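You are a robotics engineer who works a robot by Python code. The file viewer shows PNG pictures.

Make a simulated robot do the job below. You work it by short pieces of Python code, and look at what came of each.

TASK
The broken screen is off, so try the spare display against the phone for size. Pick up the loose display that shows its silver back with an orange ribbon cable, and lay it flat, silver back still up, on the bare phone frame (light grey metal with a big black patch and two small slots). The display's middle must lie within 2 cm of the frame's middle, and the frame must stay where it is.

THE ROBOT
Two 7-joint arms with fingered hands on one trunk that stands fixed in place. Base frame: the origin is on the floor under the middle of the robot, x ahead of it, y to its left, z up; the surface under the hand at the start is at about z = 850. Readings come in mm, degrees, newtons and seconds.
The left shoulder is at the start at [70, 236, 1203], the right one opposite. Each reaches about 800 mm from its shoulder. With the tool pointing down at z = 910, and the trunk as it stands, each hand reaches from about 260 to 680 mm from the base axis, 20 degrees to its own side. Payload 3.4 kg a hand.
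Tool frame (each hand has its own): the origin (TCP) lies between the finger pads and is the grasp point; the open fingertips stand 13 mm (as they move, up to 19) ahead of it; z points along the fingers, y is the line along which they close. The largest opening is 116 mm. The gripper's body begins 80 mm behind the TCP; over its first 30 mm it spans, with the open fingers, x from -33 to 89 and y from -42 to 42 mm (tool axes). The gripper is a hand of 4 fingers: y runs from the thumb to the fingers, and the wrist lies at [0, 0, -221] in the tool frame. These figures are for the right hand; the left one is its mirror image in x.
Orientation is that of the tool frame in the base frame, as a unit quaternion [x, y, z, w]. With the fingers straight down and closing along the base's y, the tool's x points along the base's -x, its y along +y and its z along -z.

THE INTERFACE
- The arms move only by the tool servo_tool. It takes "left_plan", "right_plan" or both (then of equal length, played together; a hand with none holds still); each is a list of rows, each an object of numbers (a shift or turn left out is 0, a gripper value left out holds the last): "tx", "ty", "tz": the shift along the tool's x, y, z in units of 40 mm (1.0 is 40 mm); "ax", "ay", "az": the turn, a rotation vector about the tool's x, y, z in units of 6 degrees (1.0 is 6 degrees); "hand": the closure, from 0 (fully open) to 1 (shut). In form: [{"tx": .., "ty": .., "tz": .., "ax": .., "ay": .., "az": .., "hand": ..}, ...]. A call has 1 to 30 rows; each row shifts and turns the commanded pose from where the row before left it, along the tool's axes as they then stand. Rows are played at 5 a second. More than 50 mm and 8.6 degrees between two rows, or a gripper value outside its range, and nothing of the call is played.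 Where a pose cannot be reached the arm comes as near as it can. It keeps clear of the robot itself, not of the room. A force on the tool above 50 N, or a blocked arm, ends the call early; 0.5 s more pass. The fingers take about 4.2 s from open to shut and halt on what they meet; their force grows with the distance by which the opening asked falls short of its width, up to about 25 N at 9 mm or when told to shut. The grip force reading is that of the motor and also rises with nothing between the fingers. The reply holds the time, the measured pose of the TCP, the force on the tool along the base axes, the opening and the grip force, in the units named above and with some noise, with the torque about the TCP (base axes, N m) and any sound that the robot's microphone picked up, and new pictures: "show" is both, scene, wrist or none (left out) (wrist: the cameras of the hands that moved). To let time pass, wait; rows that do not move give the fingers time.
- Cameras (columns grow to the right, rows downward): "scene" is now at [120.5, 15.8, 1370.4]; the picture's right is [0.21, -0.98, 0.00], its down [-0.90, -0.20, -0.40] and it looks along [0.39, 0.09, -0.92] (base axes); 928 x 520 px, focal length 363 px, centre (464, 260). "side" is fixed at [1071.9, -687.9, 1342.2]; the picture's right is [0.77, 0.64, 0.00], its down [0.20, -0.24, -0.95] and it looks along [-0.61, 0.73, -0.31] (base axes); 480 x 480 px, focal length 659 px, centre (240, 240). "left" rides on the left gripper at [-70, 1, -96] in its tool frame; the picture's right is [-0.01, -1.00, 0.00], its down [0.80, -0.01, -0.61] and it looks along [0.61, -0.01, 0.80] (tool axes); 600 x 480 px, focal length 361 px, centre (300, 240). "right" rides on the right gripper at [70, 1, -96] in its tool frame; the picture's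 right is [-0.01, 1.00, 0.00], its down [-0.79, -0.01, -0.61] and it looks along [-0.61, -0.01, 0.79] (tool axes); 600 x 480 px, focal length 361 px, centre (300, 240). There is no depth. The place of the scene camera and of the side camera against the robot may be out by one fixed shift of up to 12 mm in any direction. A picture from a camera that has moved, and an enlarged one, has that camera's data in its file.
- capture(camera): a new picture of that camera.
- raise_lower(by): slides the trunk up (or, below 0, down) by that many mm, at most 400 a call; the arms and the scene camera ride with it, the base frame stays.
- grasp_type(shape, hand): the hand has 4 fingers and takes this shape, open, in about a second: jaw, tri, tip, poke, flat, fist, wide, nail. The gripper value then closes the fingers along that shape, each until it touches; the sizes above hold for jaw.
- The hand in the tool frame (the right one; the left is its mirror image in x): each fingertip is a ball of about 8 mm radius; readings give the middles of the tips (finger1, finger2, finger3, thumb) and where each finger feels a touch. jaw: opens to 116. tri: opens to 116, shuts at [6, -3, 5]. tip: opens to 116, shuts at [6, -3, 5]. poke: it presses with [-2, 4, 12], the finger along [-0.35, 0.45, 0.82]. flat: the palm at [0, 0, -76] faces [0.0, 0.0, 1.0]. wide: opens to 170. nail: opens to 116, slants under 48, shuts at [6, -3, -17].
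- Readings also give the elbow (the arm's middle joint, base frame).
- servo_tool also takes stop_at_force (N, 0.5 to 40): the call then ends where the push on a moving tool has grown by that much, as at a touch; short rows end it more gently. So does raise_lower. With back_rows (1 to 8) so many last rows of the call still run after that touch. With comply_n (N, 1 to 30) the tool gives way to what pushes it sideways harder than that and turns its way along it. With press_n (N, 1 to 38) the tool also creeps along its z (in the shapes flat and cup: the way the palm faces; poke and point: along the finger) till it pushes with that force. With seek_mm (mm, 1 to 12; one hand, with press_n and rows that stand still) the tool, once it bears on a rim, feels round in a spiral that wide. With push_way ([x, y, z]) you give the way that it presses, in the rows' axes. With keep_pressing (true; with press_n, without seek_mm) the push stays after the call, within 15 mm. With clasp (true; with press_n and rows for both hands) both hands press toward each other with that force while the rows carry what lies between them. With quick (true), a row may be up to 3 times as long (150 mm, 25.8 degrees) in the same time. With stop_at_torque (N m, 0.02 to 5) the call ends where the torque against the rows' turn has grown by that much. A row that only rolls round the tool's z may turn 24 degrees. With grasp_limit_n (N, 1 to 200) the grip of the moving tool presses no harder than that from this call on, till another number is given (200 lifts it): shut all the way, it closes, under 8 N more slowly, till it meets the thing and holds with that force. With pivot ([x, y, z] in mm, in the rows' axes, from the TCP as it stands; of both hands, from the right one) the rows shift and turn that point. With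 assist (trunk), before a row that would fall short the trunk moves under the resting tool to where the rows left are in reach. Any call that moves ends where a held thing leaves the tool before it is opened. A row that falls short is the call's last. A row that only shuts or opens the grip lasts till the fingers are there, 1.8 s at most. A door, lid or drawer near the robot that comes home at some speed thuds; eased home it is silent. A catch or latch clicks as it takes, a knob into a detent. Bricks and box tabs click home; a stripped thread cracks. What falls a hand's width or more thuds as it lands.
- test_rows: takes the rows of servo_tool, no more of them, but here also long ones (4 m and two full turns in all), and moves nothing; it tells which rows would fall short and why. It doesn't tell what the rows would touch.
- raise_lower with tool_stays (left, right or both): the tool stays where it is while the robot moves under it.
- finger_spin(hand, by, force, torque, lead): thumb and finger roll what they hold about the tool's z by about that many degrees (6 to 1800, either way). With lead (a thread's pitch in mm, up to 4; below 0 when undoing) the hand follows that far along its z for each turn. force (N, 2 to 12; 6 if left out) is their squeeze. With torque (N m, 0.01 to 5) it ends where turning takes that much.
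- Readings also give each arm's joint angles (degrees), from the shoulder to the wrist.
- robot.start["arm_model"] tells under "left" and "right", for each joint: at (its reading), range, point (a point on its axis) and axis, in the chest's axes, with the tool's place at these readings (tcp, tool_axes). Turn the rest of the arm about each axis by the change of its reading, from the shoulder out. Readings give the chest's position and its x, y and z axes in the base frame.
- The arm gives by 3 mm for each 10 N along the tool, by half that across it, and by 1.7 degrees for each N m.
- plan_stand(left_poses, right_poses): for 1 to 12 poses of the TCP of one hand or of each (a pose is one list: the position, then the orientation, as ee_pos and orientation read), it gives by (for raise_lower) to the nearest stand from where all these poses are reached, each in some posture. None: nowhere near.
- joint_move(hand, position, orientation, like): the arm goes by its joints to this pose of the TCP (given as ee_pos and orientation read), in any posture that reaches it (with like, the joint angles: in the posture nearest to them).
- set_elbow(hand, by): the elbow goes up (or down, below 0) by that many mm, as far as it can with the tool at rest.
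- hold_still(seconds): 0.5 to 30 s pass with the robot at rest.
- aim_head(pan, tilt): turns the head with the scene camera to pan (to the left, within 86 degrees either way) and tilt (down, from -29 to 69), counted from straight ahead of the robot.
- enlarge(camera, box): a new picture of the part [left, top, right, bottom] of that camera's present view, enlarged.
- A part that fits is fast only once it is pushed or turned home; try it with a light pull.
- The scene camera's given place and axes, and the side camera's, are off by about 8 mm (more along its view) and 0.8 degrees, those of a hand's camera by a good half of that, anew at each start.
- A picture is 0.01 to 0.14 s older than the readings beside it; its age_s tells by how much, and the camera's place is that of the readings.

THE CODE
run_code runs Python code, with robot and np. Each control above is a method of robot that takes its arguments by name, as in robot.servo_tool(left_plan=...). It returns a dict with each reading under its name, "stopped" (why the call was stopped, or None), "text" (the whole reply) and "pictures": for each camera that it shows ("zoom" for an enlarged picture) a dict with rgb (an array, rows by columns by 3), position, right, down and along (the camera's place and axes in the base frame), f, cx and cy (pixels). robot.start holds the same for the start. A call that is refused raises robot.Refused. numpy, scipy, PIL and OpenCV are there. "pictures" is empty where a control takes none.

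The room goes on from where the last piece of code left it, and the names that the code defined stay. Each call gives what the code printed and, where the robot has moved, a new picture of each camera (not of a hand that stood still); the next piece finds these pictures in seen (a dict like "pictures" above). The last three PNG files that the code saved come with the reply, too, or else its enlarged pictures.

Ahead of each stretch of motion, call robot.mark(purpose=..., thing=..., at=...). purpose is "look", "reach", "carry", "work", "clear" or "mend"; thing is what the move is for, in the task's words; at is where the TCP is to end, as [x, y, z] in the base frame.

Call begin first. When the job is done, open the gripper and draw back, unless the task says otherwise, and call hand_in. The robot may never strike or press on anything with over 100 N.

Request:
begin()

```text
The code runs in /workdir/runs/start0.
time_s: 0.0
left_ee_pos: [378.9, 291.1, 1093.0]
left_orientation: [0.001, 1.0, 0.0, -0.001]
left_force: [-0.3, -0.5, 0.0]
left_torque: [-0.02, -0.02, 0.02]
left_width: 115.9
left_gripper_force: 0.1
left_shape: jaw
left_fingertips: [[-19.0, 66.6, 5.0], [18.5, 65.8, 5.0], [19.2, -65.7, 5.3], [-19.0, -66.0, 5.2]]
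left_joint angles: [69.9, 70.1, -45.4, 122.5, 98.3, -115.1, 141.6]
left_elbow: [181.7, 485.6, 1185.9]
right_ee_pos: [551.9, -107.3, 1096.1]
right_orientation: [0.0, 1.0, 0.0, -0.001]
right_force: [-0.2, -0.2, 0.5]
right_torque: [0.01, 0.01, 0.02]
right_width: 115.6
right_gripper_force: 0.1
right_shape: jaw
right_fingertips: [[18.9, 65.7, 4.7], [-19.6, 65.8, 4.7], [-19.0, -66.1, 5.6], [19.6, -66.0, 4.9]]
right_joint angles: [93.0, 20.0, -72.3, 68.6, -94.4, 108.4, 138.3]
right_elbow: [336.5, -306.5, 1223.4]
trunk travel left (down, up): [-710.0, 230.0]
chest position: [3.9, 0.9, 1203.2]
chest axes: [[1.0, 0.0, -0.0029], [0.0, 1.0, -0.0009], [0.0029, 0.0009, 1.0]]
head pan, tilt: [12.3, 66.2]
at 0 s; pictures: scene, right, left, side
```

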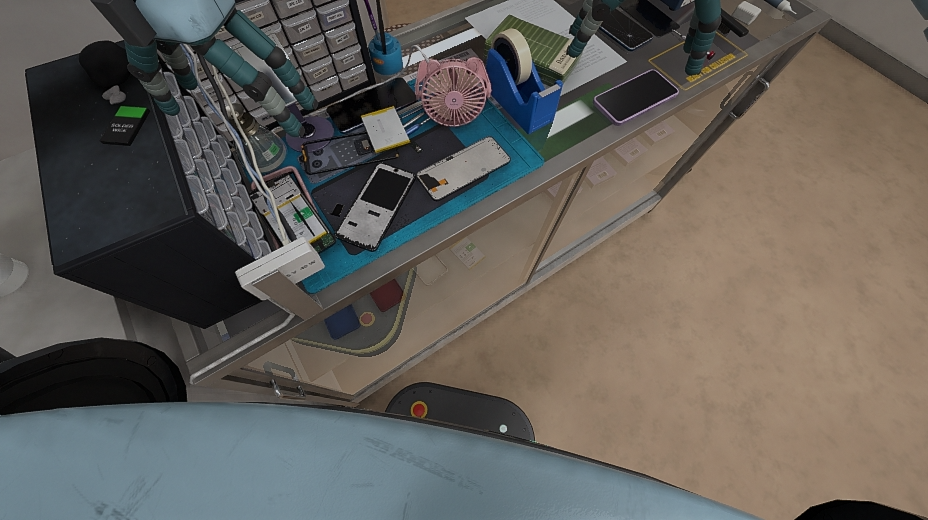

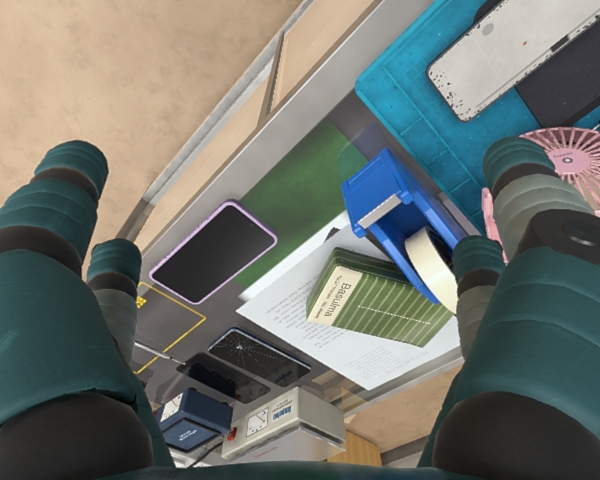

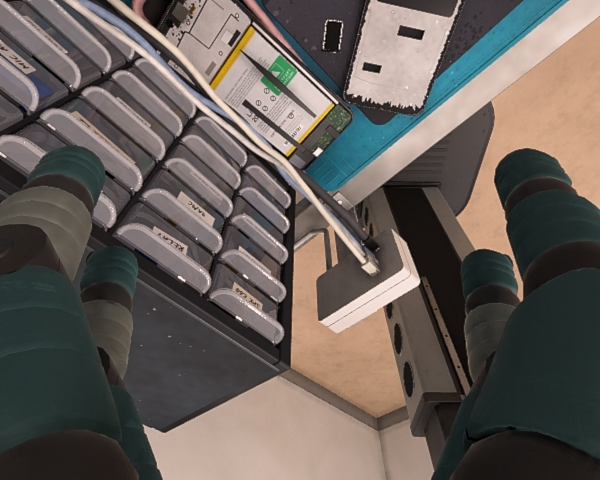

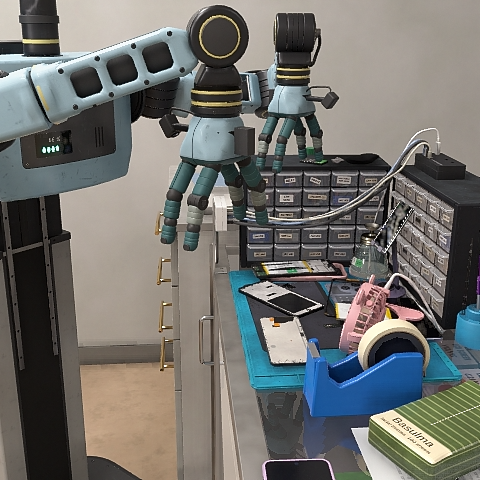

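```python
from PIL import Image
import pickle
def sv(p,n): Image.fromarray(np.asarray(p['rgb']).astype(np.uint8)).save(n)
S=robot.start
print(S.keys())
for k,p in S['pictures'].items(): print(k,{a:b for a,b in p.items() if a!='rgb'})
z1=robot.enlarge(camera='scene',box=[320,110,530,270])['pictures']['zoom']; sv(z1,'z1.png')
z2=robot.enlarge(camera='side',box=[220,255,380,395])['pictures']['zoom']; sv(z2,'z2.png')
z3=robot.enlarge(camera='right',box=[400,0,600,160])['pictures']['zoom']; sv(z3,'z3.png')
for p in (z1,z2,z3): print(p['rgb'].shape,{a:b for a,b in p.items() if a!='rgb'})
print(S['arm_model'])
```

```text
dict_keys(['stopped', 'text', 'time_s', 'left_ee_pos', 'left_orientation', 'left_force', 'left_torque', 'left_width', 'left_gripper_force', 'left_shape', 'left_fingertips', 'left_joint angles', 'left_elbow', 'right_ee_pos', 'right_orientation', 'right_force', 'right_torque', 'right_width', 'right_gripper_force', 'right_shape', 'right_fingertips', 'right_joint angles', 'right_elbow', 'trunk travel left (down, up)', 'chest position', 'chest axes', 'head pan, tilt', 'pictures', 'arm_model'])
scene {'position': array([ 120.5,   15.8, 1370.4]), 'right': array([ 2.137e-01, -9.769e-01,  2.000e-04]), 'down': array([-0.8952, -0.1959, -0.4002]), 'along': array([ 0.391 ,  0.0853, -0.9164]), 'f': 363.2, 'cx': 464.0, 'cy': 260.0, 'age_s': 0.03}
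right {'position': array([ 483.4, -105.9, 1192.6]), 'right': array([ 0.0091,  1.    , -0.002 ]), 'down': array([ 0.7953, -0.006 ,  0.606 ]), 'along': array([ 0.606 , -0.007 , -0.7954]), 'f': 361.0, 'cx': 300.0, 'cy': 240.0, 'age_s': 0.033}
left {'position': array([ 446.7,  292. , 1188.6]), 'right': array([ 0.0101, -1.    ,  0.0013]), 'down': array([-0.7937, -0.0072,  0.6082]), 'along': array([-0.6082, -0.0072, -0.7937]), 'f': 361.0, 'cx': 300.0, 'cy': 240.0, 'age_s': 0.038}
side {'position': array([1071.9, -687.9, 1342.2]), 'right': array([0.7655, 0.6435, 0.    ]), 'down': array([ 0.2017, -0.2399, -0.9496]), 'along': array([-0.6111,  0.7269, -0.3134]), 'f': 659.4, 'cx': 240.0, 'cy': 240.0, 'age_s': 0.038}
(520, 928, 3) {'position': array([ 120.5,   15.8, 1370.4]), 'right': array([ 2.137e-01, -9.769e-01,  2.000e-04]), 'down': array([-0.8952, -0.1959, -0.4002]), 'along': array([ 0.391 ,  0.0853, -0.9164]), 'f': 1180.5, 'cx': 590.8, 'cy': 487.5, 'age_s': 0.03}
(480, 480, 3) {'position': array([1071.9, -687.9, 1342.2]), 'right': array([0.7655, 0.6435, 0.    ]), 'down': array([ 0.2017, -0.2399, -0.9496]), 'along': array([-0.6111,  0.7269, -0.3134]), 'f': 1978.2, 'cx': 60.0, 'cy': -15.0, 'age_s': 0.038}
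(480, 600, 3) {'position': array([ 483.4, -105.9, 1192.6]), 'right': array([ 0.0091,  1.    , -0.002 ]), 'down': array([ 0.7953, -0.006 ,  0.606 ]), 'along': array([ 0.606 , -0.007 , -0.7954]), 'f': 1083.1, 'cx': -300.0, 'cy': 720.0, 'age_s': 0.033}
{'left': {'at': [69.85, 70.07, -45.36, 122.52, 98.29, -115.09, 141.65], 'range': [[-66.0, 170.0], [-23.0, 147.0], [-147.0, 147.0], [2.0, 144.0], [-164.0, 164.0], [-115.0, 115.0], [-172.0, 172.0]], 'point': [[66.5, 168.2, 0.4], [66.5, 235.1, 0.5], [92.8, 312.2, -9.0], [179.1, 485.2, -18.8], [254.6, 435.2, 26.5], [370.3, 288.6, 114.4], [370.5, 288.7, 59.4]], 'axis': [[0.0, -1.0, -0.0009], [0.3418, -0.0008, 0.9398], [-0.3203, -0.9402, 0.1157], [0.3776, -0.2387, -0.8947], [-0.5603, 0.7103, -0.426], [-0.784, -0.6208, -0.0041], [-0.0045, -0.0008, 1.0]], 'slides': [False, False, False, False, False, False, False], 'tcp': [371.3, 288.8, -107.0], 'tool_axes': [[-1.0, -0.0004, -0.0045], [-0.0004, 1.0, 0.0008], [0.0045, 0.0008, -1.0]]}, 'right': {'at': [92.99, 20.05, -72.32, 68.61, -94.37, 108.38, 138.33], 'range': [[-66.0, 170.0], [-23.0, 147.0], [-147.0, 147.0], [2.0, 144.0], [-164.0, 164.0], [-115.0, 115.0], [-172.0, 172.0]], 'point': [[66.5, -170.2, 0.1], [66.5, -237.1, 0.1], [143.5, -265.3, 4.3], [332.0, -305.2, 23.4], [415.0, -255.0, 52.3], [545.0, -108.8, 118.1], [545.2, -108.8, 63.1]], 'axis': [[0.0, -1.0, -0.0009], [0.0551, 0.0009, -0.9985], [0.938, -0.3429, 0.0514], [-0.1564, -0.2861, 0.9453], [0.6301, 0.7081, 0.3186], [-0.7464, 0.6655, -0.0028], [0.0044, 0.0007, -1.0]], 'slides': [False, False, False, False, False, False, False], 'tcp': [546.0, -108.7, -103.3], 'tool_axes': [[-1.0, 0.0008, -0.0044], [0.0008, 1.0, 0.0008], [0.0044, 0.0007, -1.0]]}}
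at 0 s; pictures: z1.png, z2.png, z3.png
```

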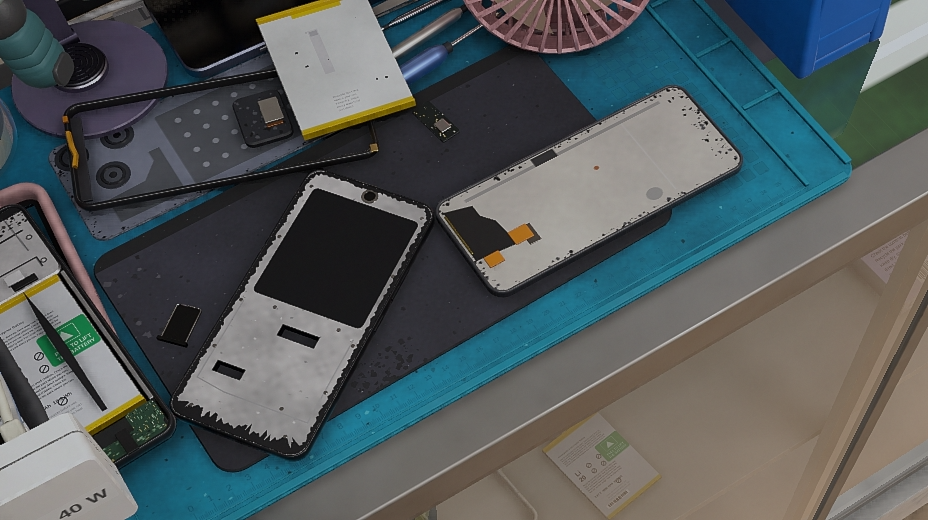

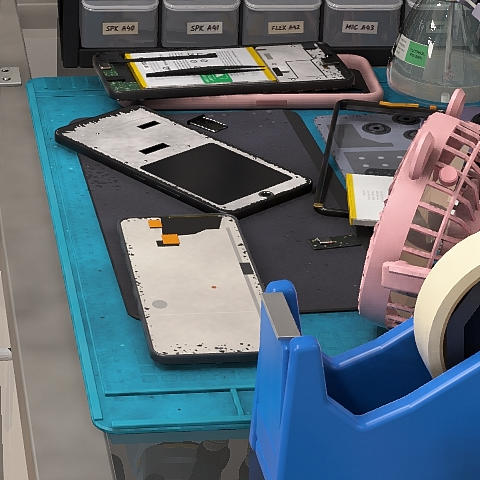

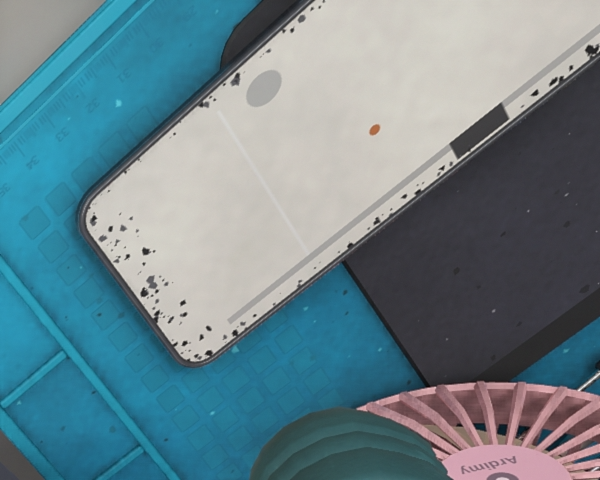

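```python
a=robot.enlarge(camera='scene',box=[390,125,540,210])['pictures']['zoom']; sv(a,'a.png')
b=robot.enlarge(camera='side',box=[245,305,325,385])['pictures']['zoom']; Image.fromarray(b['rgb']).resize((960,960),Image.LANCZOS).save('b.png')
c=robot.enlarge(camera='side',box=[235,260,330,355])['pictures']['zoom']; Image.fromarray(c['rgb']).resize((960,960),Image.LANCZOS).save('c.png')
for p in (a,b,c): print(p['rgb'].shape,{k:v for k,v in p.items() if k in('f','cx','cy')})
def ray(p,u,v):
    d=np.array(p['along'])+np.array(p['right'])*(u-p['cx'])/p['f']+np.array(p['down'])*(v-p['cy'])/p['f']
    return np.array(p['position'],float),d/np.linalg.norm(d)
def onz(p,u,v,z):
    o,d=ray(p,u,v); return o+d*(z-o[2])/d[2]
def tri(*obs):
    A=np.zeros((3,3));B=np.zeros(3)
    for p,u,v in obs:
        o,d=ray(p,u,v);M=np.eye(3)-np.outer(d,d);A+=M;B+=M@o
    X=np.linalg.solve(A,B)
    return X,[np.linalg.norm(np.cross(X-ray(p,u,v)[0],ray(p,u,v)[1])) for p,u,v in obs]
def proj(p,X):
    q=np.array(X)-p['position'];z=q@p['along'];return np.array([p['cx']+p['f']*(q@p['right'])/z,p['cy']+p['f']*(q@p['down'])/z])
np.set_printoptions(precision=1,suppress=True)
print('dot',tri((z1,596.5,168),(z2,213.5,287),(z3,374.5,130)))
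print('dot',tri((z1,596.5,168),(z3,374.5,130)))
print('dot',tri((z1,596.5,168),(z2,213.5,287)))
print('circ',tri((z1,655,193),(z2,160,304),(z3,263.5,88)))
L0=S['pictures']['left']
print('slot1',tri((z1,298,336),(z2,155,147.5),(L0,410.5,32.5)))
print('slot2',tri((z1,228.5,370),(z2,148.5,125),(L0,371.5,68)))
```

```text
(520, 928, 3) {'f': 2222.1, 'cx': 457.9, 'cy': 825.9}
(480, 480, 3) {'f': 3956.4, 'cx': -30.0, 'cy': -390.0}
(480, 480, 3) {'f': 3331.7, 'cx': 25.3, 'cy': -101.1}
dot (array([529.1,  91.1, 855.2]), [np.float64(10.622820959371172), np.float64(7.028139042856712), np.float64(13.279556349418131)])
dot (array([544.5, 101.7, 824.6]), [np.float64(5.3057556420966145), np.float64(5.30575564209673)])
dot (array([520.8,  98.7, 857.5]), [np.float64(2.4958807927044506), np.float64(2.4958807927045883)])
circ (array([519.1,  56.8, 855.7]), [np.float64(10.74593630693645), np.float64(6.661744740708291), np.float64(12.91685462260291)])
slot1 (array([394.1, 212.7, 865.3]), [np.float64(12.836706498875957), np.float64(2.2453653348878904), np.float64(13.269390916799544)])
slot2 (array([368.1, 239.7, 864.5]), [np.float64(12.694638267850864), np.float64(2.1252460918898537), np.float64(13.179935969197947)])
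at 0 s; pictures: a.png, b.png, c.png
```

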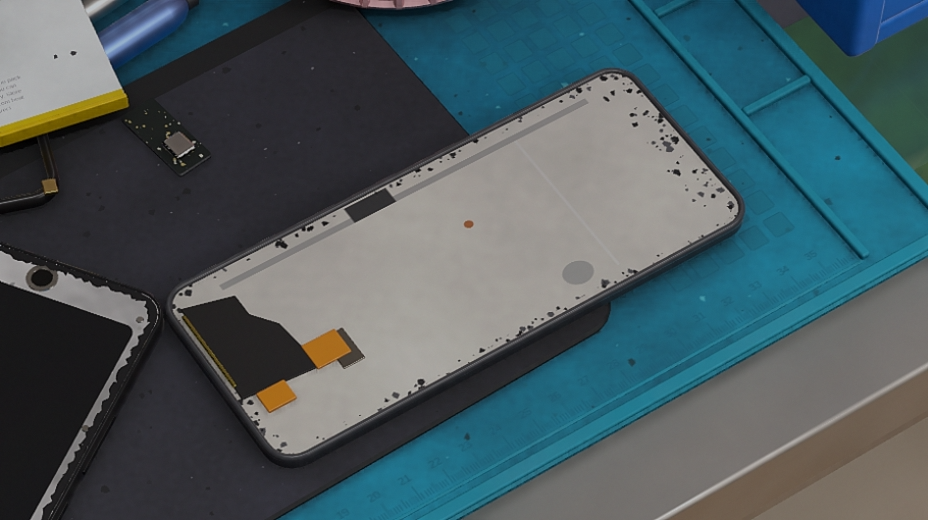

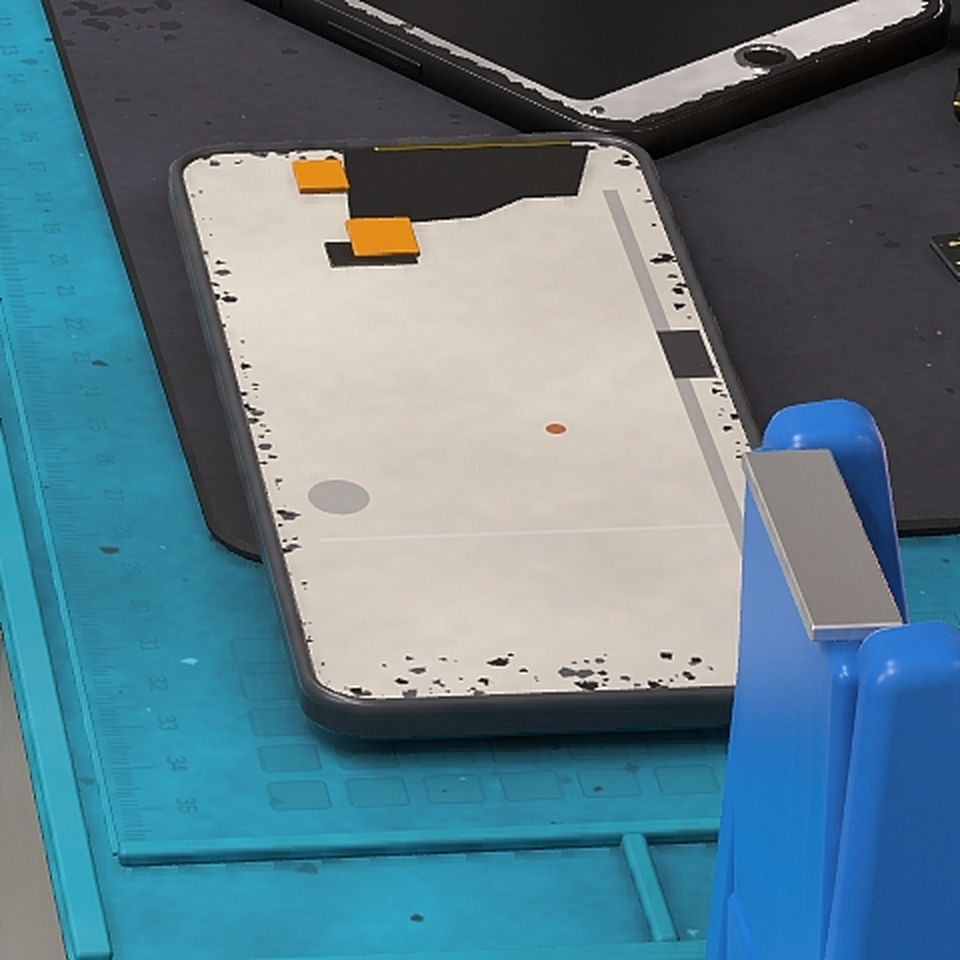

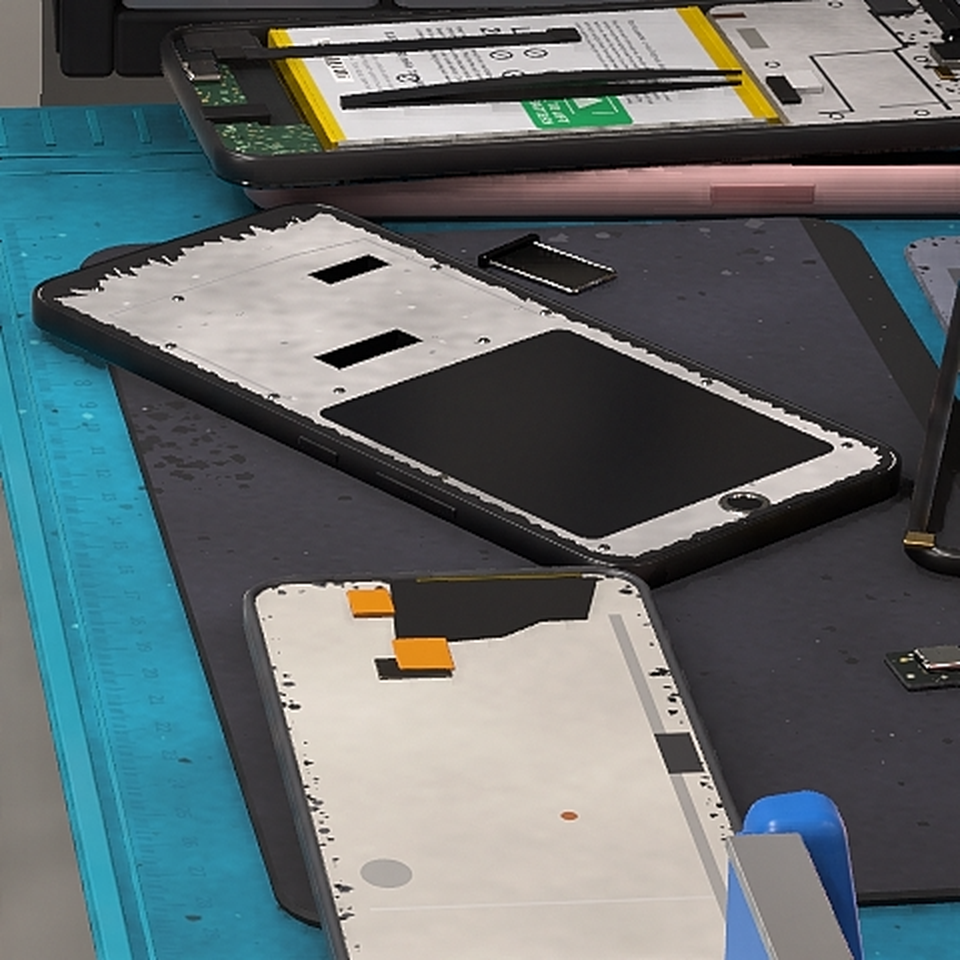

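```python
l1=robot.enlarge(camera='left',box=[280,0,500,176])['pictures']['zoom']; sv(l1,'l1.png')
s2=robot.enlarge(camera='scene',box=[250,150,460,270])['pictures']['zoom']; sv(s2,'s2.png')
d2=robot.enlarge(camera='side',box=[150,100,340,290])['pictures']['zoom']; Image.fromarray(d2['rgb']).resize((960,960),Image.LANCZOS).save('d2.png')
for p in (l1,s2,d2): print(p['rgb'].shape,{k:v for k,v in p.items() if k in('f','cx','cy')})
```

```text
(480, 600, 3) {'f': 984.6, 'cx': 54.5, 'cy': 654.5}
(520, 928, 3) {'f': 1574.0, 'cx': 936.3, 'cy': 476.7}
(480, 480, 3) {'f': 1665.8, 'cx': 227.4, 'cy': 353.7}
at 0 s; pictures: l1.png, s2.png, d2.png
```

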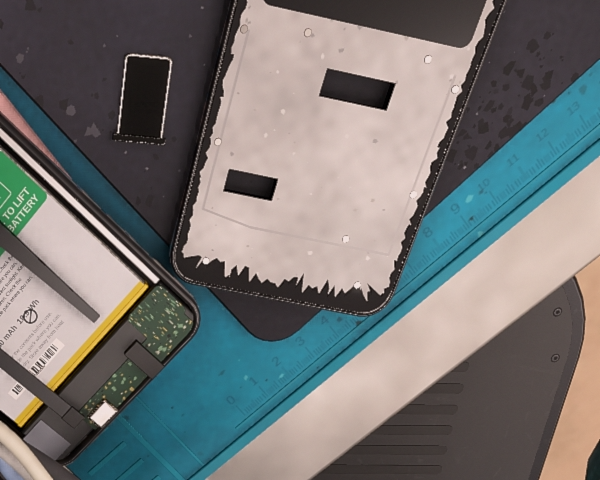

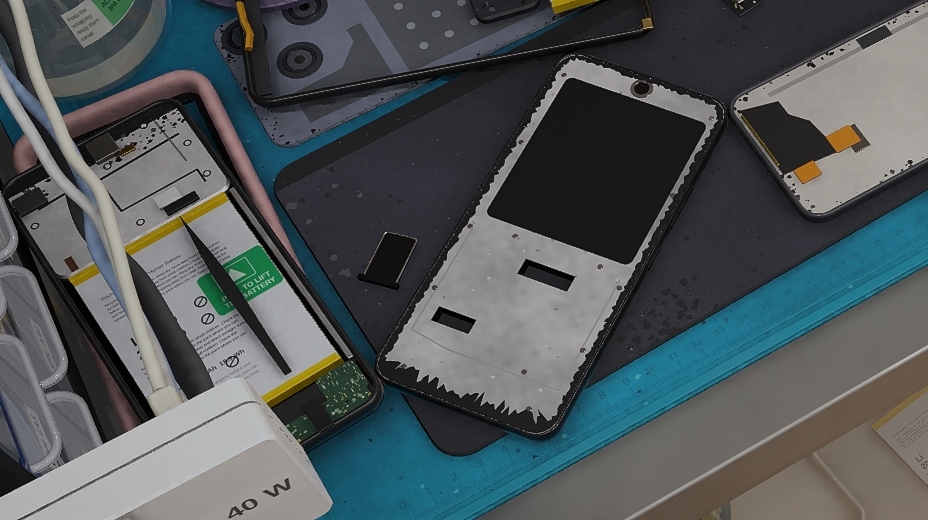

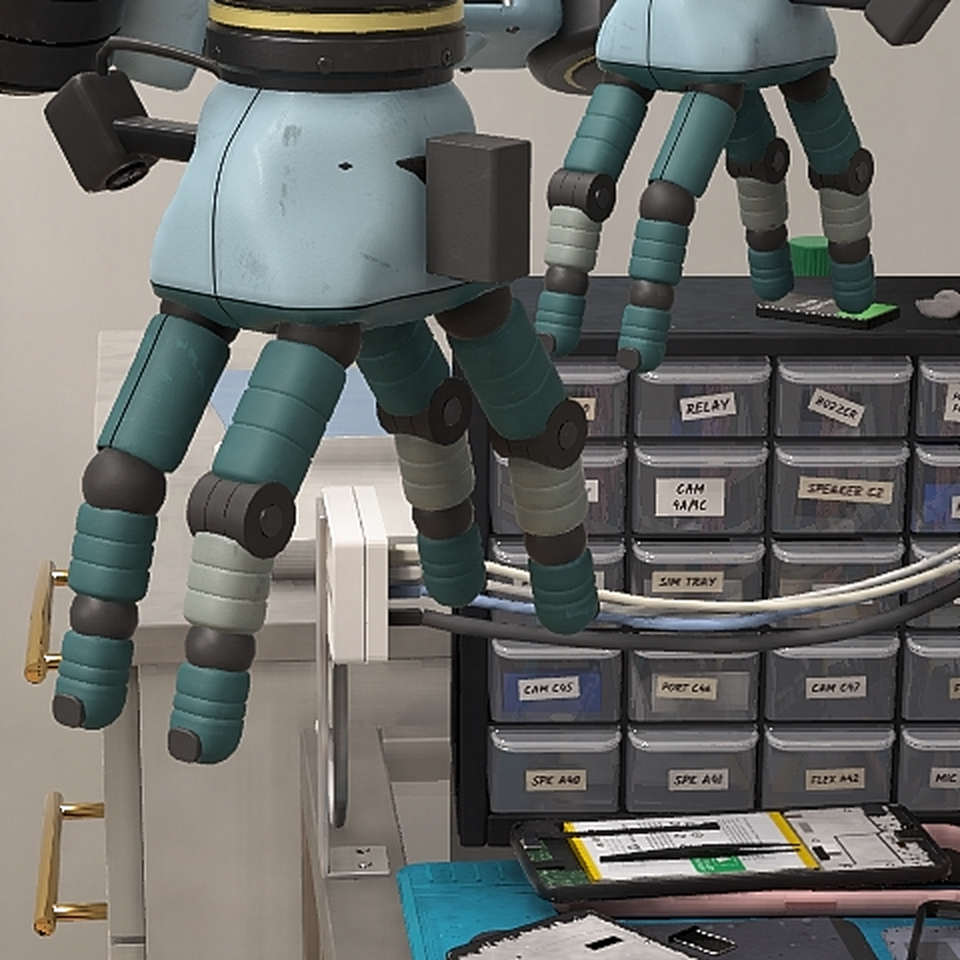

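```python
s3=robot.enlarge(camera='scene',box=[110,20,350,155])['pictures']['zoom']; sv(s3,'s3.png')
s4=robot.enlarge(camera='scene',box=[520,0,760,135])['pictures']['zoom']; sv(s4,'s4.png')
s5=robot.enlarge(camera='scene',box=[370,20,630,166])['pictures']['zoom']; sv(s5,'s5.png')
from scipy.spatial.transform import Rotation as Rot
for h in ('left','right'):
    R=Rot.from_quat(S[h+'_orientation']).as_matrix()
    for t in S[h+'_fingertips']:
        X=np.array(S[h+'_ee_pos'])+R@np.array(t)
        print(h,X,'s3',proj(s3,X),'s4',proj(s4,X),'d2',2*proj(d2,X))
```

```text
left [ 398.   357.7 1088. ] s3 [395.9 210.3] s4 [-1183.3   287.4] d2 [872.7 320.5]
left [ 360.5  356.9 1088. ] s3 [331.6 306.1] s4 [-1247.6   383.2] d2 [789.  307.8]
left [ 359.6  225.4 1087.7] s3 [784.5 388.2] s4 [-794.7  465.3] d2 [574.7 365. ]
left [ 397.8  225.1 1087.8] s3 [837.9 285. ] s4 [-741.3  362.1] d2 [660.8 380.5]
right [ 533.   -41.6 1091.4] s3 [1854.8   87.8] s4 [275.6 164.9] d2 [467.5 610.1]
right [ 571.5  -41.5 1091.4] s3 [1864.1    4.6] s4 [284.9  81.7] d2 [583.1 638. ]
right [ 570.9 -173.4 1090.5] s3 [2309.3   70.9] s4 [730.1 148. ] d2 [224.6 771.3]
right [ 532.3 -173.3 1091.2] s3 [2317.4  156.7] s4 [738.2 233.8] d2 [106. 733.]
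at 0 s; pictures: s3.png, s4.png, s5.png
```

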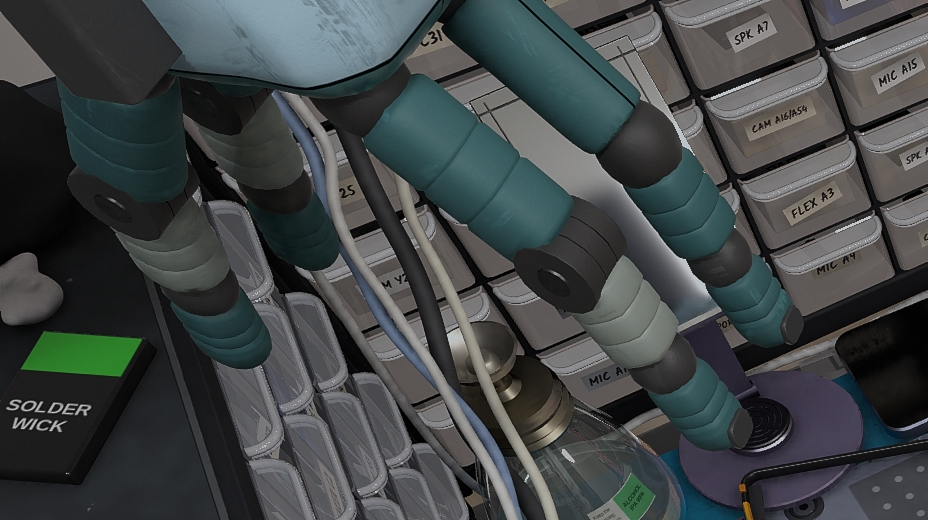

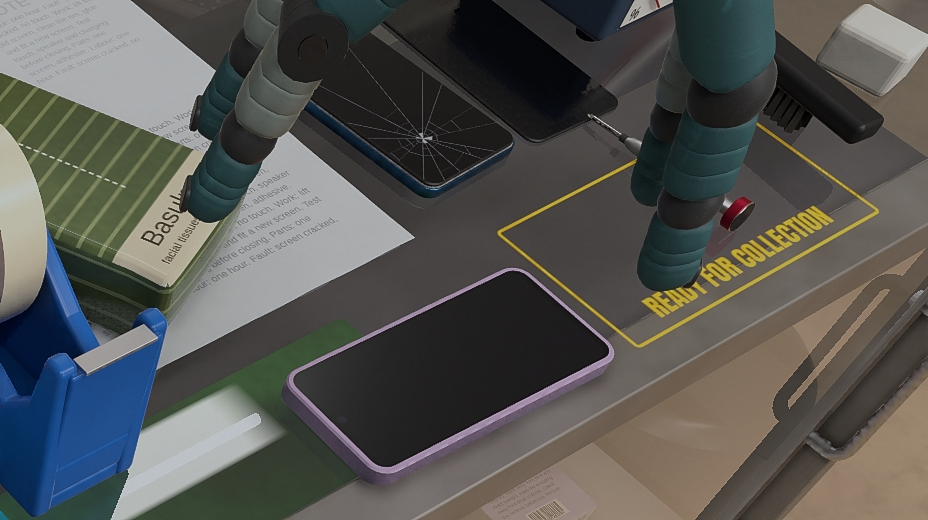

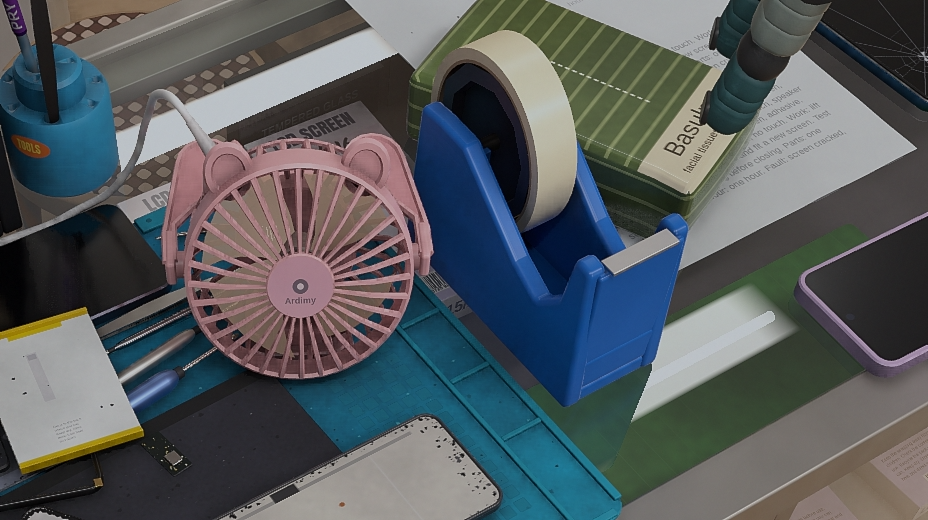

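```python
from scipy.optimize import least_squares
R0=S['pictures']['right'];SC=S['pictures']['scene'];SD=S['pictures']['side']
def tipsW(r,h):
    R=Rot.from_quat(r[h+'_orientation']).as_matrix()
    return [np.array(r[h+'_ee_pos'])+R@np.array(t) for t in r[h+'_fingertips']]
TL=tipsW(S,'left');TR=tipsW(S,'right')
anch=[('scene',s3,TL[0],308,238),('scene',s3,TL[1],238,335),('scene',s3,TL[2],715,418),('scene',s3,TL[3],765,315),
('scene',s4,TR[0],211,196),('scene',s4,TR[1],218,113),('scene',s4,TR[2],657,181),('scene',s4,TR[3],665,264)]
for X,(u,v) in zip(TL+TR,[(855,290),(773,278),(557,335),(642,348),(453,573),(567,601),(206,730),(91,695)]): anch.append(('side',d2,X,u/2,v/2))
pts={'dot':[('scene',a,468.5,224),('side',b,555.5/2,429/2),('right',z3,374.5,130)],
'circ':[('scene',a,578,272.5),('side',b,339/2,497/2),('right',z3,263.5,88)],
'blk':[('scene',a,370.5,205),('side',b,686/2,354/2),('right',z3,480,131)],
'speck':[('scene',a,702,298),('side',b,189/2,661/2),('right',z3,118.5,103)],
'slot1':[('scene',s2,546.5,275),('side',c,368/2,349/2),('left',l1,357.5,89)],
'slot2':[('scene',s2,453.5,320),('side',c,349/2,269/2),('left',l1,250.5,185)],
'screw':[('scene',s2,524,372),('side',c,178/2,298/2),('left',l1,346,239)],
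'screw2':[('scene',s2,600,267),('side',c,339/2,391/2),('left',l1,428,59)],
'screw3':[('scene',s2,515.5,236),('side',c,484/2,341/2),('left',l1,308,33)],
'sim':[('scene',s2,390,258),('side',c,553/2,265/2),('left',l1,144,95)],
'cam':[('scene',s2,641.5,88),('side',c,744/2,502/2)],
'or1':[('scene',a,326,348.5),('side',b,382/2,235/2)],
'fan':[('scene',s5,300,285),('right',R0,567.5,160)],
'ycorner':[('scene',s4,499,233),('right',R0,205.5,318)],
'paper':[('scene',s4,414,238),('right',R0,236,310)],
'crack':[('scene',s4,423,138),('right',R0,241,346)],
}
cams=['scene','side','right','left']
def corr(p,x):
    R=Rot.from_rotvec(np.radians(x[3:])).as_matrix();q=dict(p)
    q['position']=np.array(p['position'])+x[:3]
    for k in('right','down','along'):q[k]=R@np.array(p[k])
    return q
names=list(pts)
X0=np.concatenate([np.zeros(24)]+[tri(*[o[1:] for o in pts[n]])[0] for n in names])
def res(x):
    C={k:x[6*i:6*i+6] for i,k in enumerate(cams)};r=[]
    for k in cams:
        s=(9,.6) if k in('scene','side') else (3,.35)
        r+=list(C[k][:3]/s[0])+list(C[k][3:]/s[1])
    def e(k,p,X,u,v):
        q=corr(p,C[k]);return (proj(q,X)-[u,v])*((X-q['position'])@q['along'])/q['f']
    for k,p,X,u,v in anch:r+=list(e(k,p,X,u,v)/1.2)
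    for i,n in enumerate(names):
        for k,p,u,v in pts[n]:r+=list(e(k,p,x[24+3*i:27+3*i],u,v)/(1.0 if p is R0 else .4))
    return np.array(r)
sol=least_squares(res,X0);x=sol.x
C={k:x[6*i:6*i+6] for i,k in enumerate(cams)}
print(sol.cost,len(sol.fun));[print(k,np.round(C[k],2).tolist()) for k in C]
for i,n in enumerate(names):print(n,x[24+3*i:27+3*i])
import cv2
def topview(p,z,x0,x1,y0,y1,s=3):
    # up = +x, left=+y
    H=int((x1-x0)*s);W=int((y1-y0)*s)
    vv,uu=np.mgrid[0:H,0:W]
    P=np.stack([x1-vv/s,y1-uu/s,np.full(vv.shape,z)],-1)-p['position']
    d=P@p['along'];mu=p['cx']+p['f']*(P@p['right'])/d;mv=p['cy']+p['f']*(P@p['down'])/d
    im=cv2.remap(np.ascontiguousarray(p['rgb']),(mu-.5).astype(np.float32),(mv-.5).astype(np.float32),cv2.INTER_CUBIC)
    for X in range(int(np.ceil(x0/50)*50),int(x1),50):
        v=int((x1-X)*s);cv2.line(im,(0,v),(W,v),(255,255,0),1);cv2.putText(im,str(X),(2,v-2),0,.45,(255,255,0))
    for Y in range(int(np.ceil(y0/50)*50),int(y1),50):
        u=int((y1-Y)*s);cv2.line(im,(u,0),(u,H),(255,255,0),1);cv2.putText(im,str(Y),(u+2,12),0,.45,(255,255,0))
    return im
big=robot.enlarge(camera='scene',box=[220,60,600,290])['pictures']['zoom']
Image.fromarray(topview(corr(big,C['scene']),858,290,680,-60,360,2.4)).save('top.png')
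```

```text
9.80625965652951 140
scene [10.47, -4.72, 1.82, -1.05, -0.24, -1.01]
side [0.76, -1.53, -5.54, -0.12, -0.24, -0.3]
right [1.71, 0.49, 0.68, 0.09, -0.1, -0.04]
left [0.18, 1.28, -3.15, 0.18, -0.09, -0.05]
dot [539.   79.7 857.5]
circ [528.7  46.1 857.6]
blk [539.6 108.7 857.5]
speck [532.7  10.  850.6]
slot1 [404.5 205.4 857.8]
slot2 [378.8 233.2 857.9]
screw [363.4 201.2 858.2]
screw2 [412.2 186.7 857.9]
screw3 [418.4 221.9 857.8]
sim [401.7 267.  853.8]
cam [494.6 193.6 858.2]
or1 [487.8 110.1 858.3]
fan [618.  117.2 913.3]
ycorner [ 904.8 -251.   835. ]
paper [ 878.5 -200.9  843.2]
crack [ 950.7 -201.   851.3]
at 0 s; pictures: top.png
```

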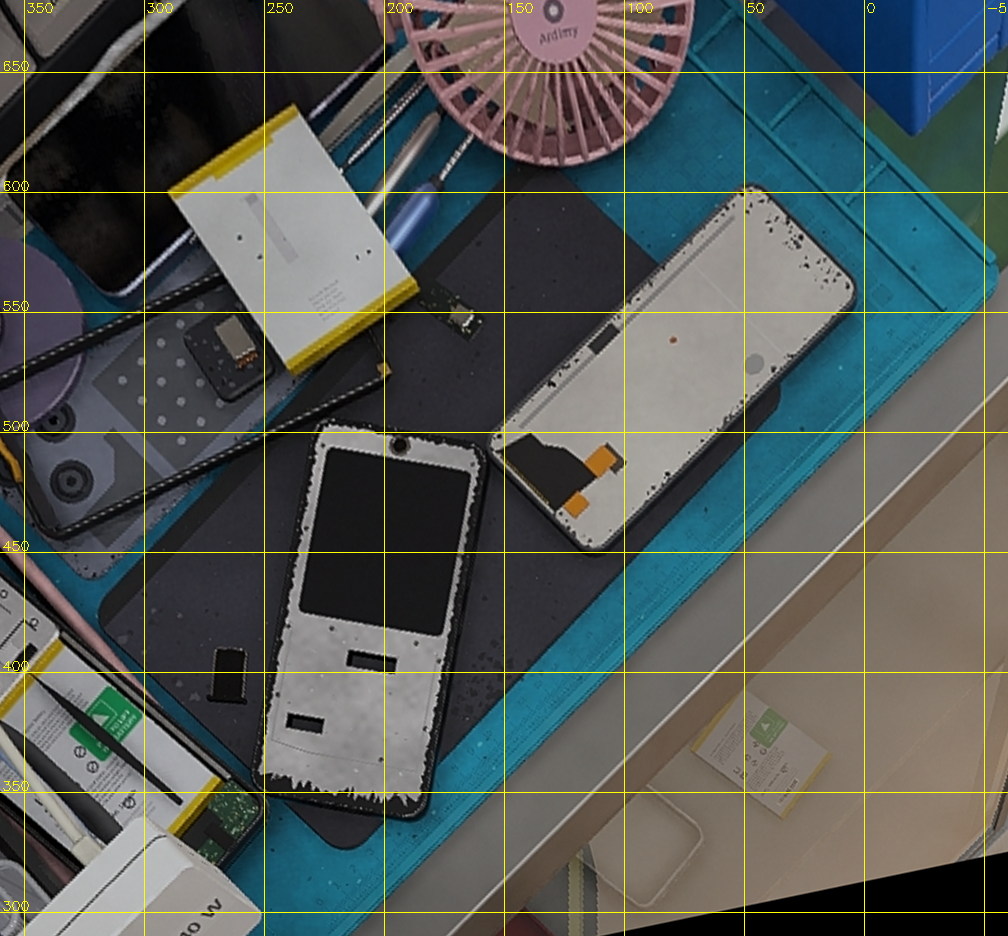

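```python
def rview(p,z,cen,yaw,hl=100,hw=60,s=5):
    # picture: right = long axis, up = left normal
    e1=np.array([np.cos(np.radians(yaw)),np.sin(np.radians(yaw)),0]);e2=np.array([-e1[1],e1[0],0])
    H=int(2*hw*s);W=int(2*hl*s);vv,uu=np.mgrid[0:H,0:W]
    P=np.array([cen[0],cen[1],z])+(uu/s-hl)[...,None]*e1+(hw-vv/s)[...,None]*e2-p['position']
    d=P@p['along'];mu=p['cx']+p['f']*(P@p['right'])/d;mv=p['cy']+p['f']*(P@p['down'])/d
    im=cv2.remap(np.ascontiguousarray(p['rgb']),(mu-.5).astype(np.float32),(mv-.5).astype(np.float32),cv2.INTER_CUBIC)
    return (255*(im/255.)**.6).astype(np.uint8)
def rect(im,l,w,hl=100,hw=60,s=5,col=(255,0,0)):
    cv2.rectangle(im,(int((hl-l/2)*s),int((hw-w/2)*s)),(int((hl+l/2)*s),int((hw+w/2)*s)),col,1);return im
Dc=[527,79.5];Dy=-44.5;Fc=[421,206];Fy=-9.5
i1=rect(rview(corr(a,C['scene']),857.5,Dc,Dy),157,70);i2=rect(rview(corr(b,C['side']),857.5,Dc,Dy),157,70)
Image.fromarray(np.vstack([i1,i2])).save('rd.png')
i1=rect(rview(corr(s2,C['scene']),858,Fc,Fy),157,73);i2=rect(rview(corr(c,C['side']),858,Fc,Fy),157,73)
Image.fromarray(np.vstack([i1,i2])).save('rf.png')
sc=corr(SC,C['scene']);sd=corr(SD,C['side']);lc=corr(L0,C['left'])
print('charger plug',tri((sc,286,241),(lc,372,268),(corr(d2,C['side']),390/2,556/2)))
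print('charger corner top',tri((sc,324,266),(corr(d2,C['side']),325/2,490/2)))
print('charger corner top2',tri((sc,303,237),(corr(d2,C['side']),372/2,490/2)))
print('tape cutter',tri((corr(s5,C['scene']),616,273),(corr(b,C['side']),745/2,452/2)))
print('fan ear',tri((corr(s5,C['scene']),365,150),(corr(z2,C['side']),425,148)))
def quat(yaw): return (Rot.from_euler('z',yaw,degrees=True)*Rot.from_quat([0,1,0,0])).as_quat()
print(robot.plan_stand(left_poses=[[527,79.5,868]+list(quat(Dy)),[527,79.5,930]+list(quat(Dy)),[421,206,875]+list(quat(Fy)),[421,206,980]+list(quat(Fy))])['text'])
```

```text
charger plug (array([273.5, 239.6, 990.5]), [np.float64(4.717358362305272), np.float64(0.5826480920701282), np.float64(4.925351736072682)])
charger corner top (array([ 259.8,  193.3, 1012.4]), [np.float64(14.847014448091311), np.float64(14.84701444809118)])
charger corner top2 (array([ 277.8,  214.7, 1017.2]), [np.float64(3.172307098408837), np.float64(3.1723070984088477)])
tape cutter (array([639.4, -28.9, 930.5]), [np.float64(0.2641534124144569), np.float64(0.2641534124144547)])
fan ear (array([650.3,  93.2, 963.7]), [np.float64(1.0361015155916562), np.float64(1.0361015155916526)])
by: -100.0
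at 0 s; pictures: scene, side, rd.png, rf.png
```

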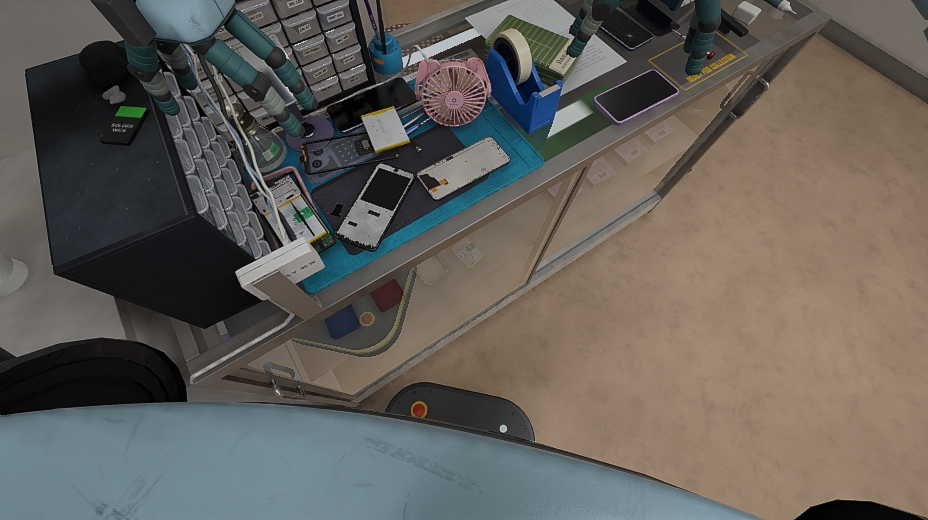

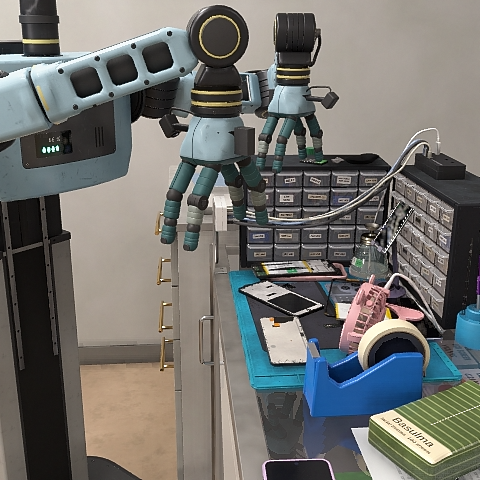

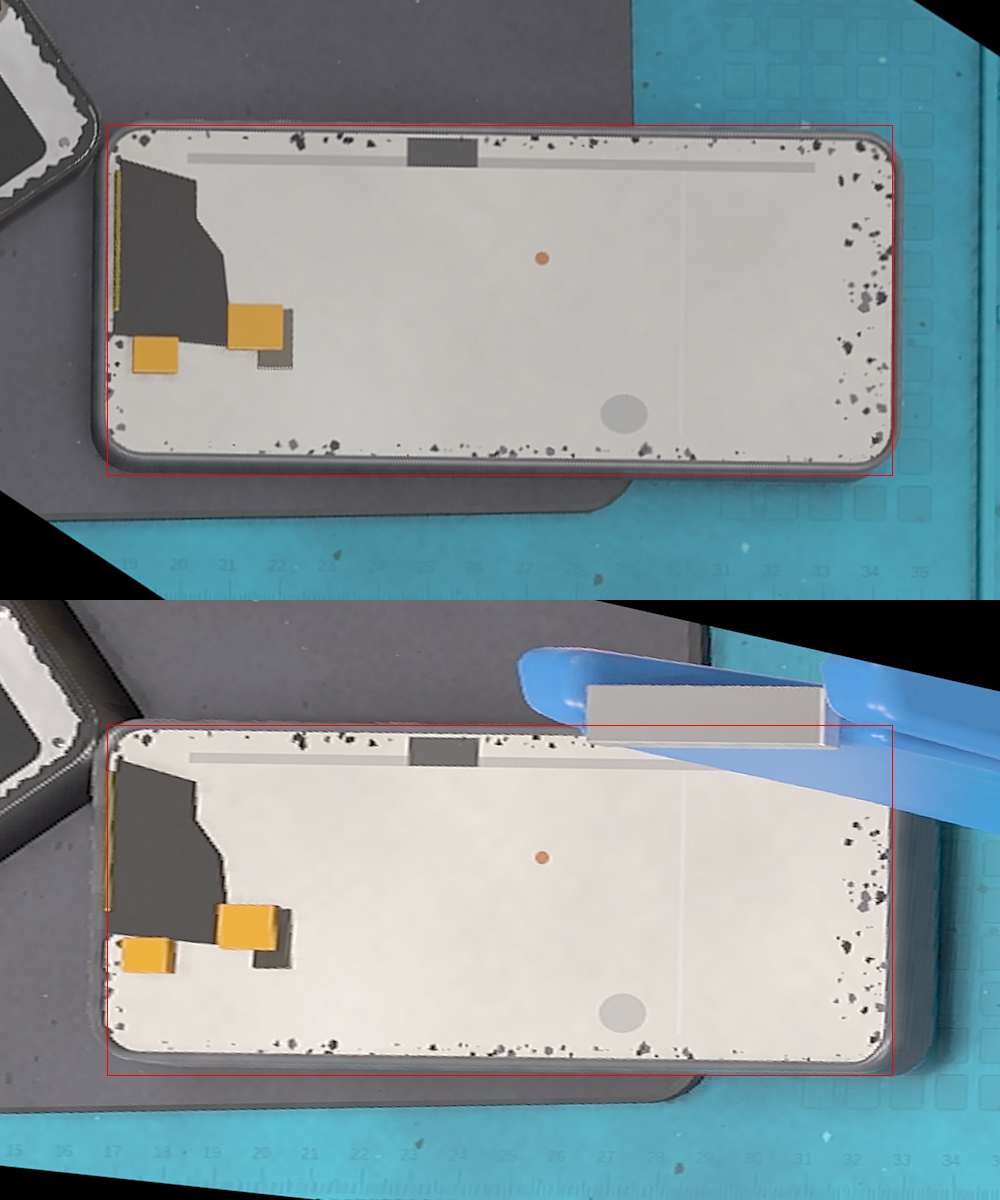

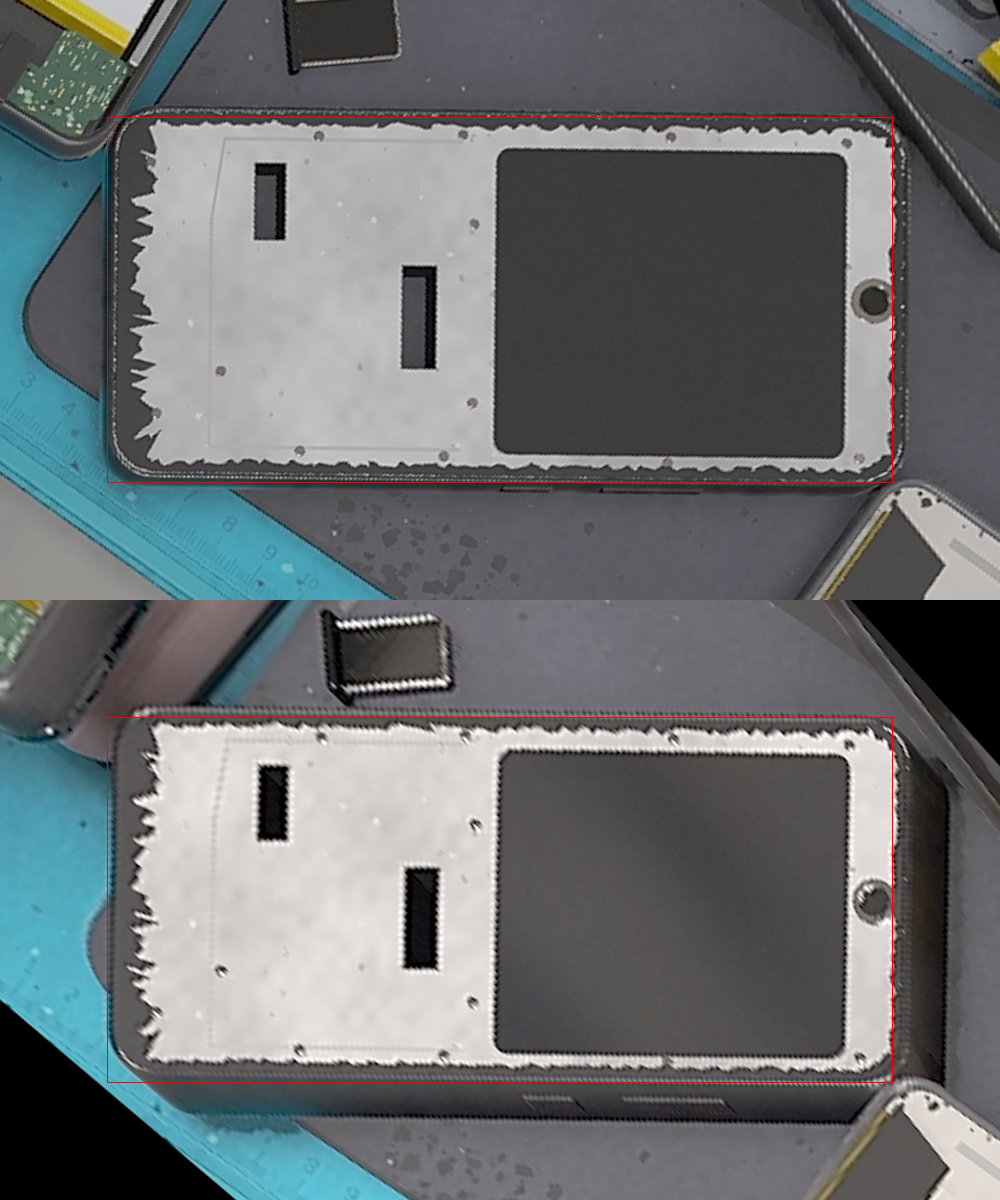

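```python
Dc=np.array([527.4,80.2]);Dy=-45.1;Fc=np.array([422.7,206.0]);Fy=-10.3
def rows_from(p0,q0,way,hands=None):
    rows=[];p=np.array(p0,float);R=Rot.from_quat(q0)
    for i,(P,Q) in enumerate(way):
        Rn=Rot.from_quat(Q);t=R.inv().apply(np.array(P)-p)/40;w=np.degrees((R.inv()*Rn).as_rotvec())/6
        r=dict(tx=t[0],ty=t[1],tz=t[2],ax=w[0],ay=w[1],az=w[2]);r={k:float(v) for k,v in r.items()}
        if hands is not None and hands[i] is not None:r['hand']=float(hands[i])
        rows.append(r);p=np.array(P,float);R=Rn
    return rows
way=[([*Dc,930],quat(Dy)),([*Dc,868],quat(Dy)),([*Dc,910],quat(Dy)),([*Fc,910],quat(Fy)),([*Fc,875],quat(Fy))]
for h in('left','right'):
    r=robot.test_rows(**{h+'_plan':rows_from(S[h+'_ee_pos'],S[h+'_orientation'],way)});print(h,r['text'])
    for P,Q in way: print(P,robot.plan_stand(**{h+'_poses':[[float(v) for v in list(P)+list(Q)]]})['text'])
print('cab top corner',tri((sc,196,213),(lc,289,368)))
print('solder wick',tri((corr(s3,C['scene']),80,355),(corr(d2,C['side']),870/2,308/2)))
for uv in [(196,213),(53,272),(26,69),(160,110)]: print(onz(sc,*uv,1045))
```

```text
left every row is in reach
left fingertips at the last pose, as now bent (base frame): [[451.0, 266.0, 871.0], [414.0, 273.0, 871.0], [390.0, 143.0, 871.0], [428.0, 136.0, 871.0]]
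[np.float64(527.4), np.float64(80.2), 930] by: 0.0
[np.float64(527.4), np.float64(80.2), 868] by: -100.0
[np.float64(527.4), np.float64(80.2), 910] by: 0.0
[np.float64(422.7), np.float64(206.0), 910] by: 0.0
[np.float64(422.7), np.float64(206.0), 875] by: 0.0
right right hand would fall short: row 1, 2, 3, 4, 5 (row 1: the arm would meet the robot's body; short by 23.0 mm and 4.0 degrees; no clear posture reaches the last pose from here; it does with the tool turned by [15.0, -3.0, 0.0] degrees about the base axes; with assist the robot looks for a place from which the rows are in reach)
right fingertips at the last pose, as now bent (base frame): [[415.0, 274.0, 871.0], [453.0, 267.0, 871.0], [429.0, 137.0, 871.0], [392.0, 144.0, 871.0]]
[np.float64(527.4), np.float64(80.2), 930] by: None
[np.float64(527.4), np.float64(80.2), 868] by: None
[np.float64(527.4), np.float64(80.2), 910] by: None
[np.float64(422.7), np.float64(206.0), 910] by: None
[np.float64(422.7), np.float64(206.0), 875] by: None
cab top corner (array([ 260.2,  297.4, 1062.9]), [np.float64(1.0593231130704623), np.float64(1.059323113070237)])
solder wick (array([ 362.1,  424.3, 1065.9]), [np.float64(0.2685704369696176), np.float64(0.26857043696974947)])
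[ 267.8  312.6 1045. ]
[ 180.6  411.9 1045. ]
[ 414.4  614.1 1045. ]
[ 388.   420.7 1045. ]
at 0 s; pictures: scene, side
```

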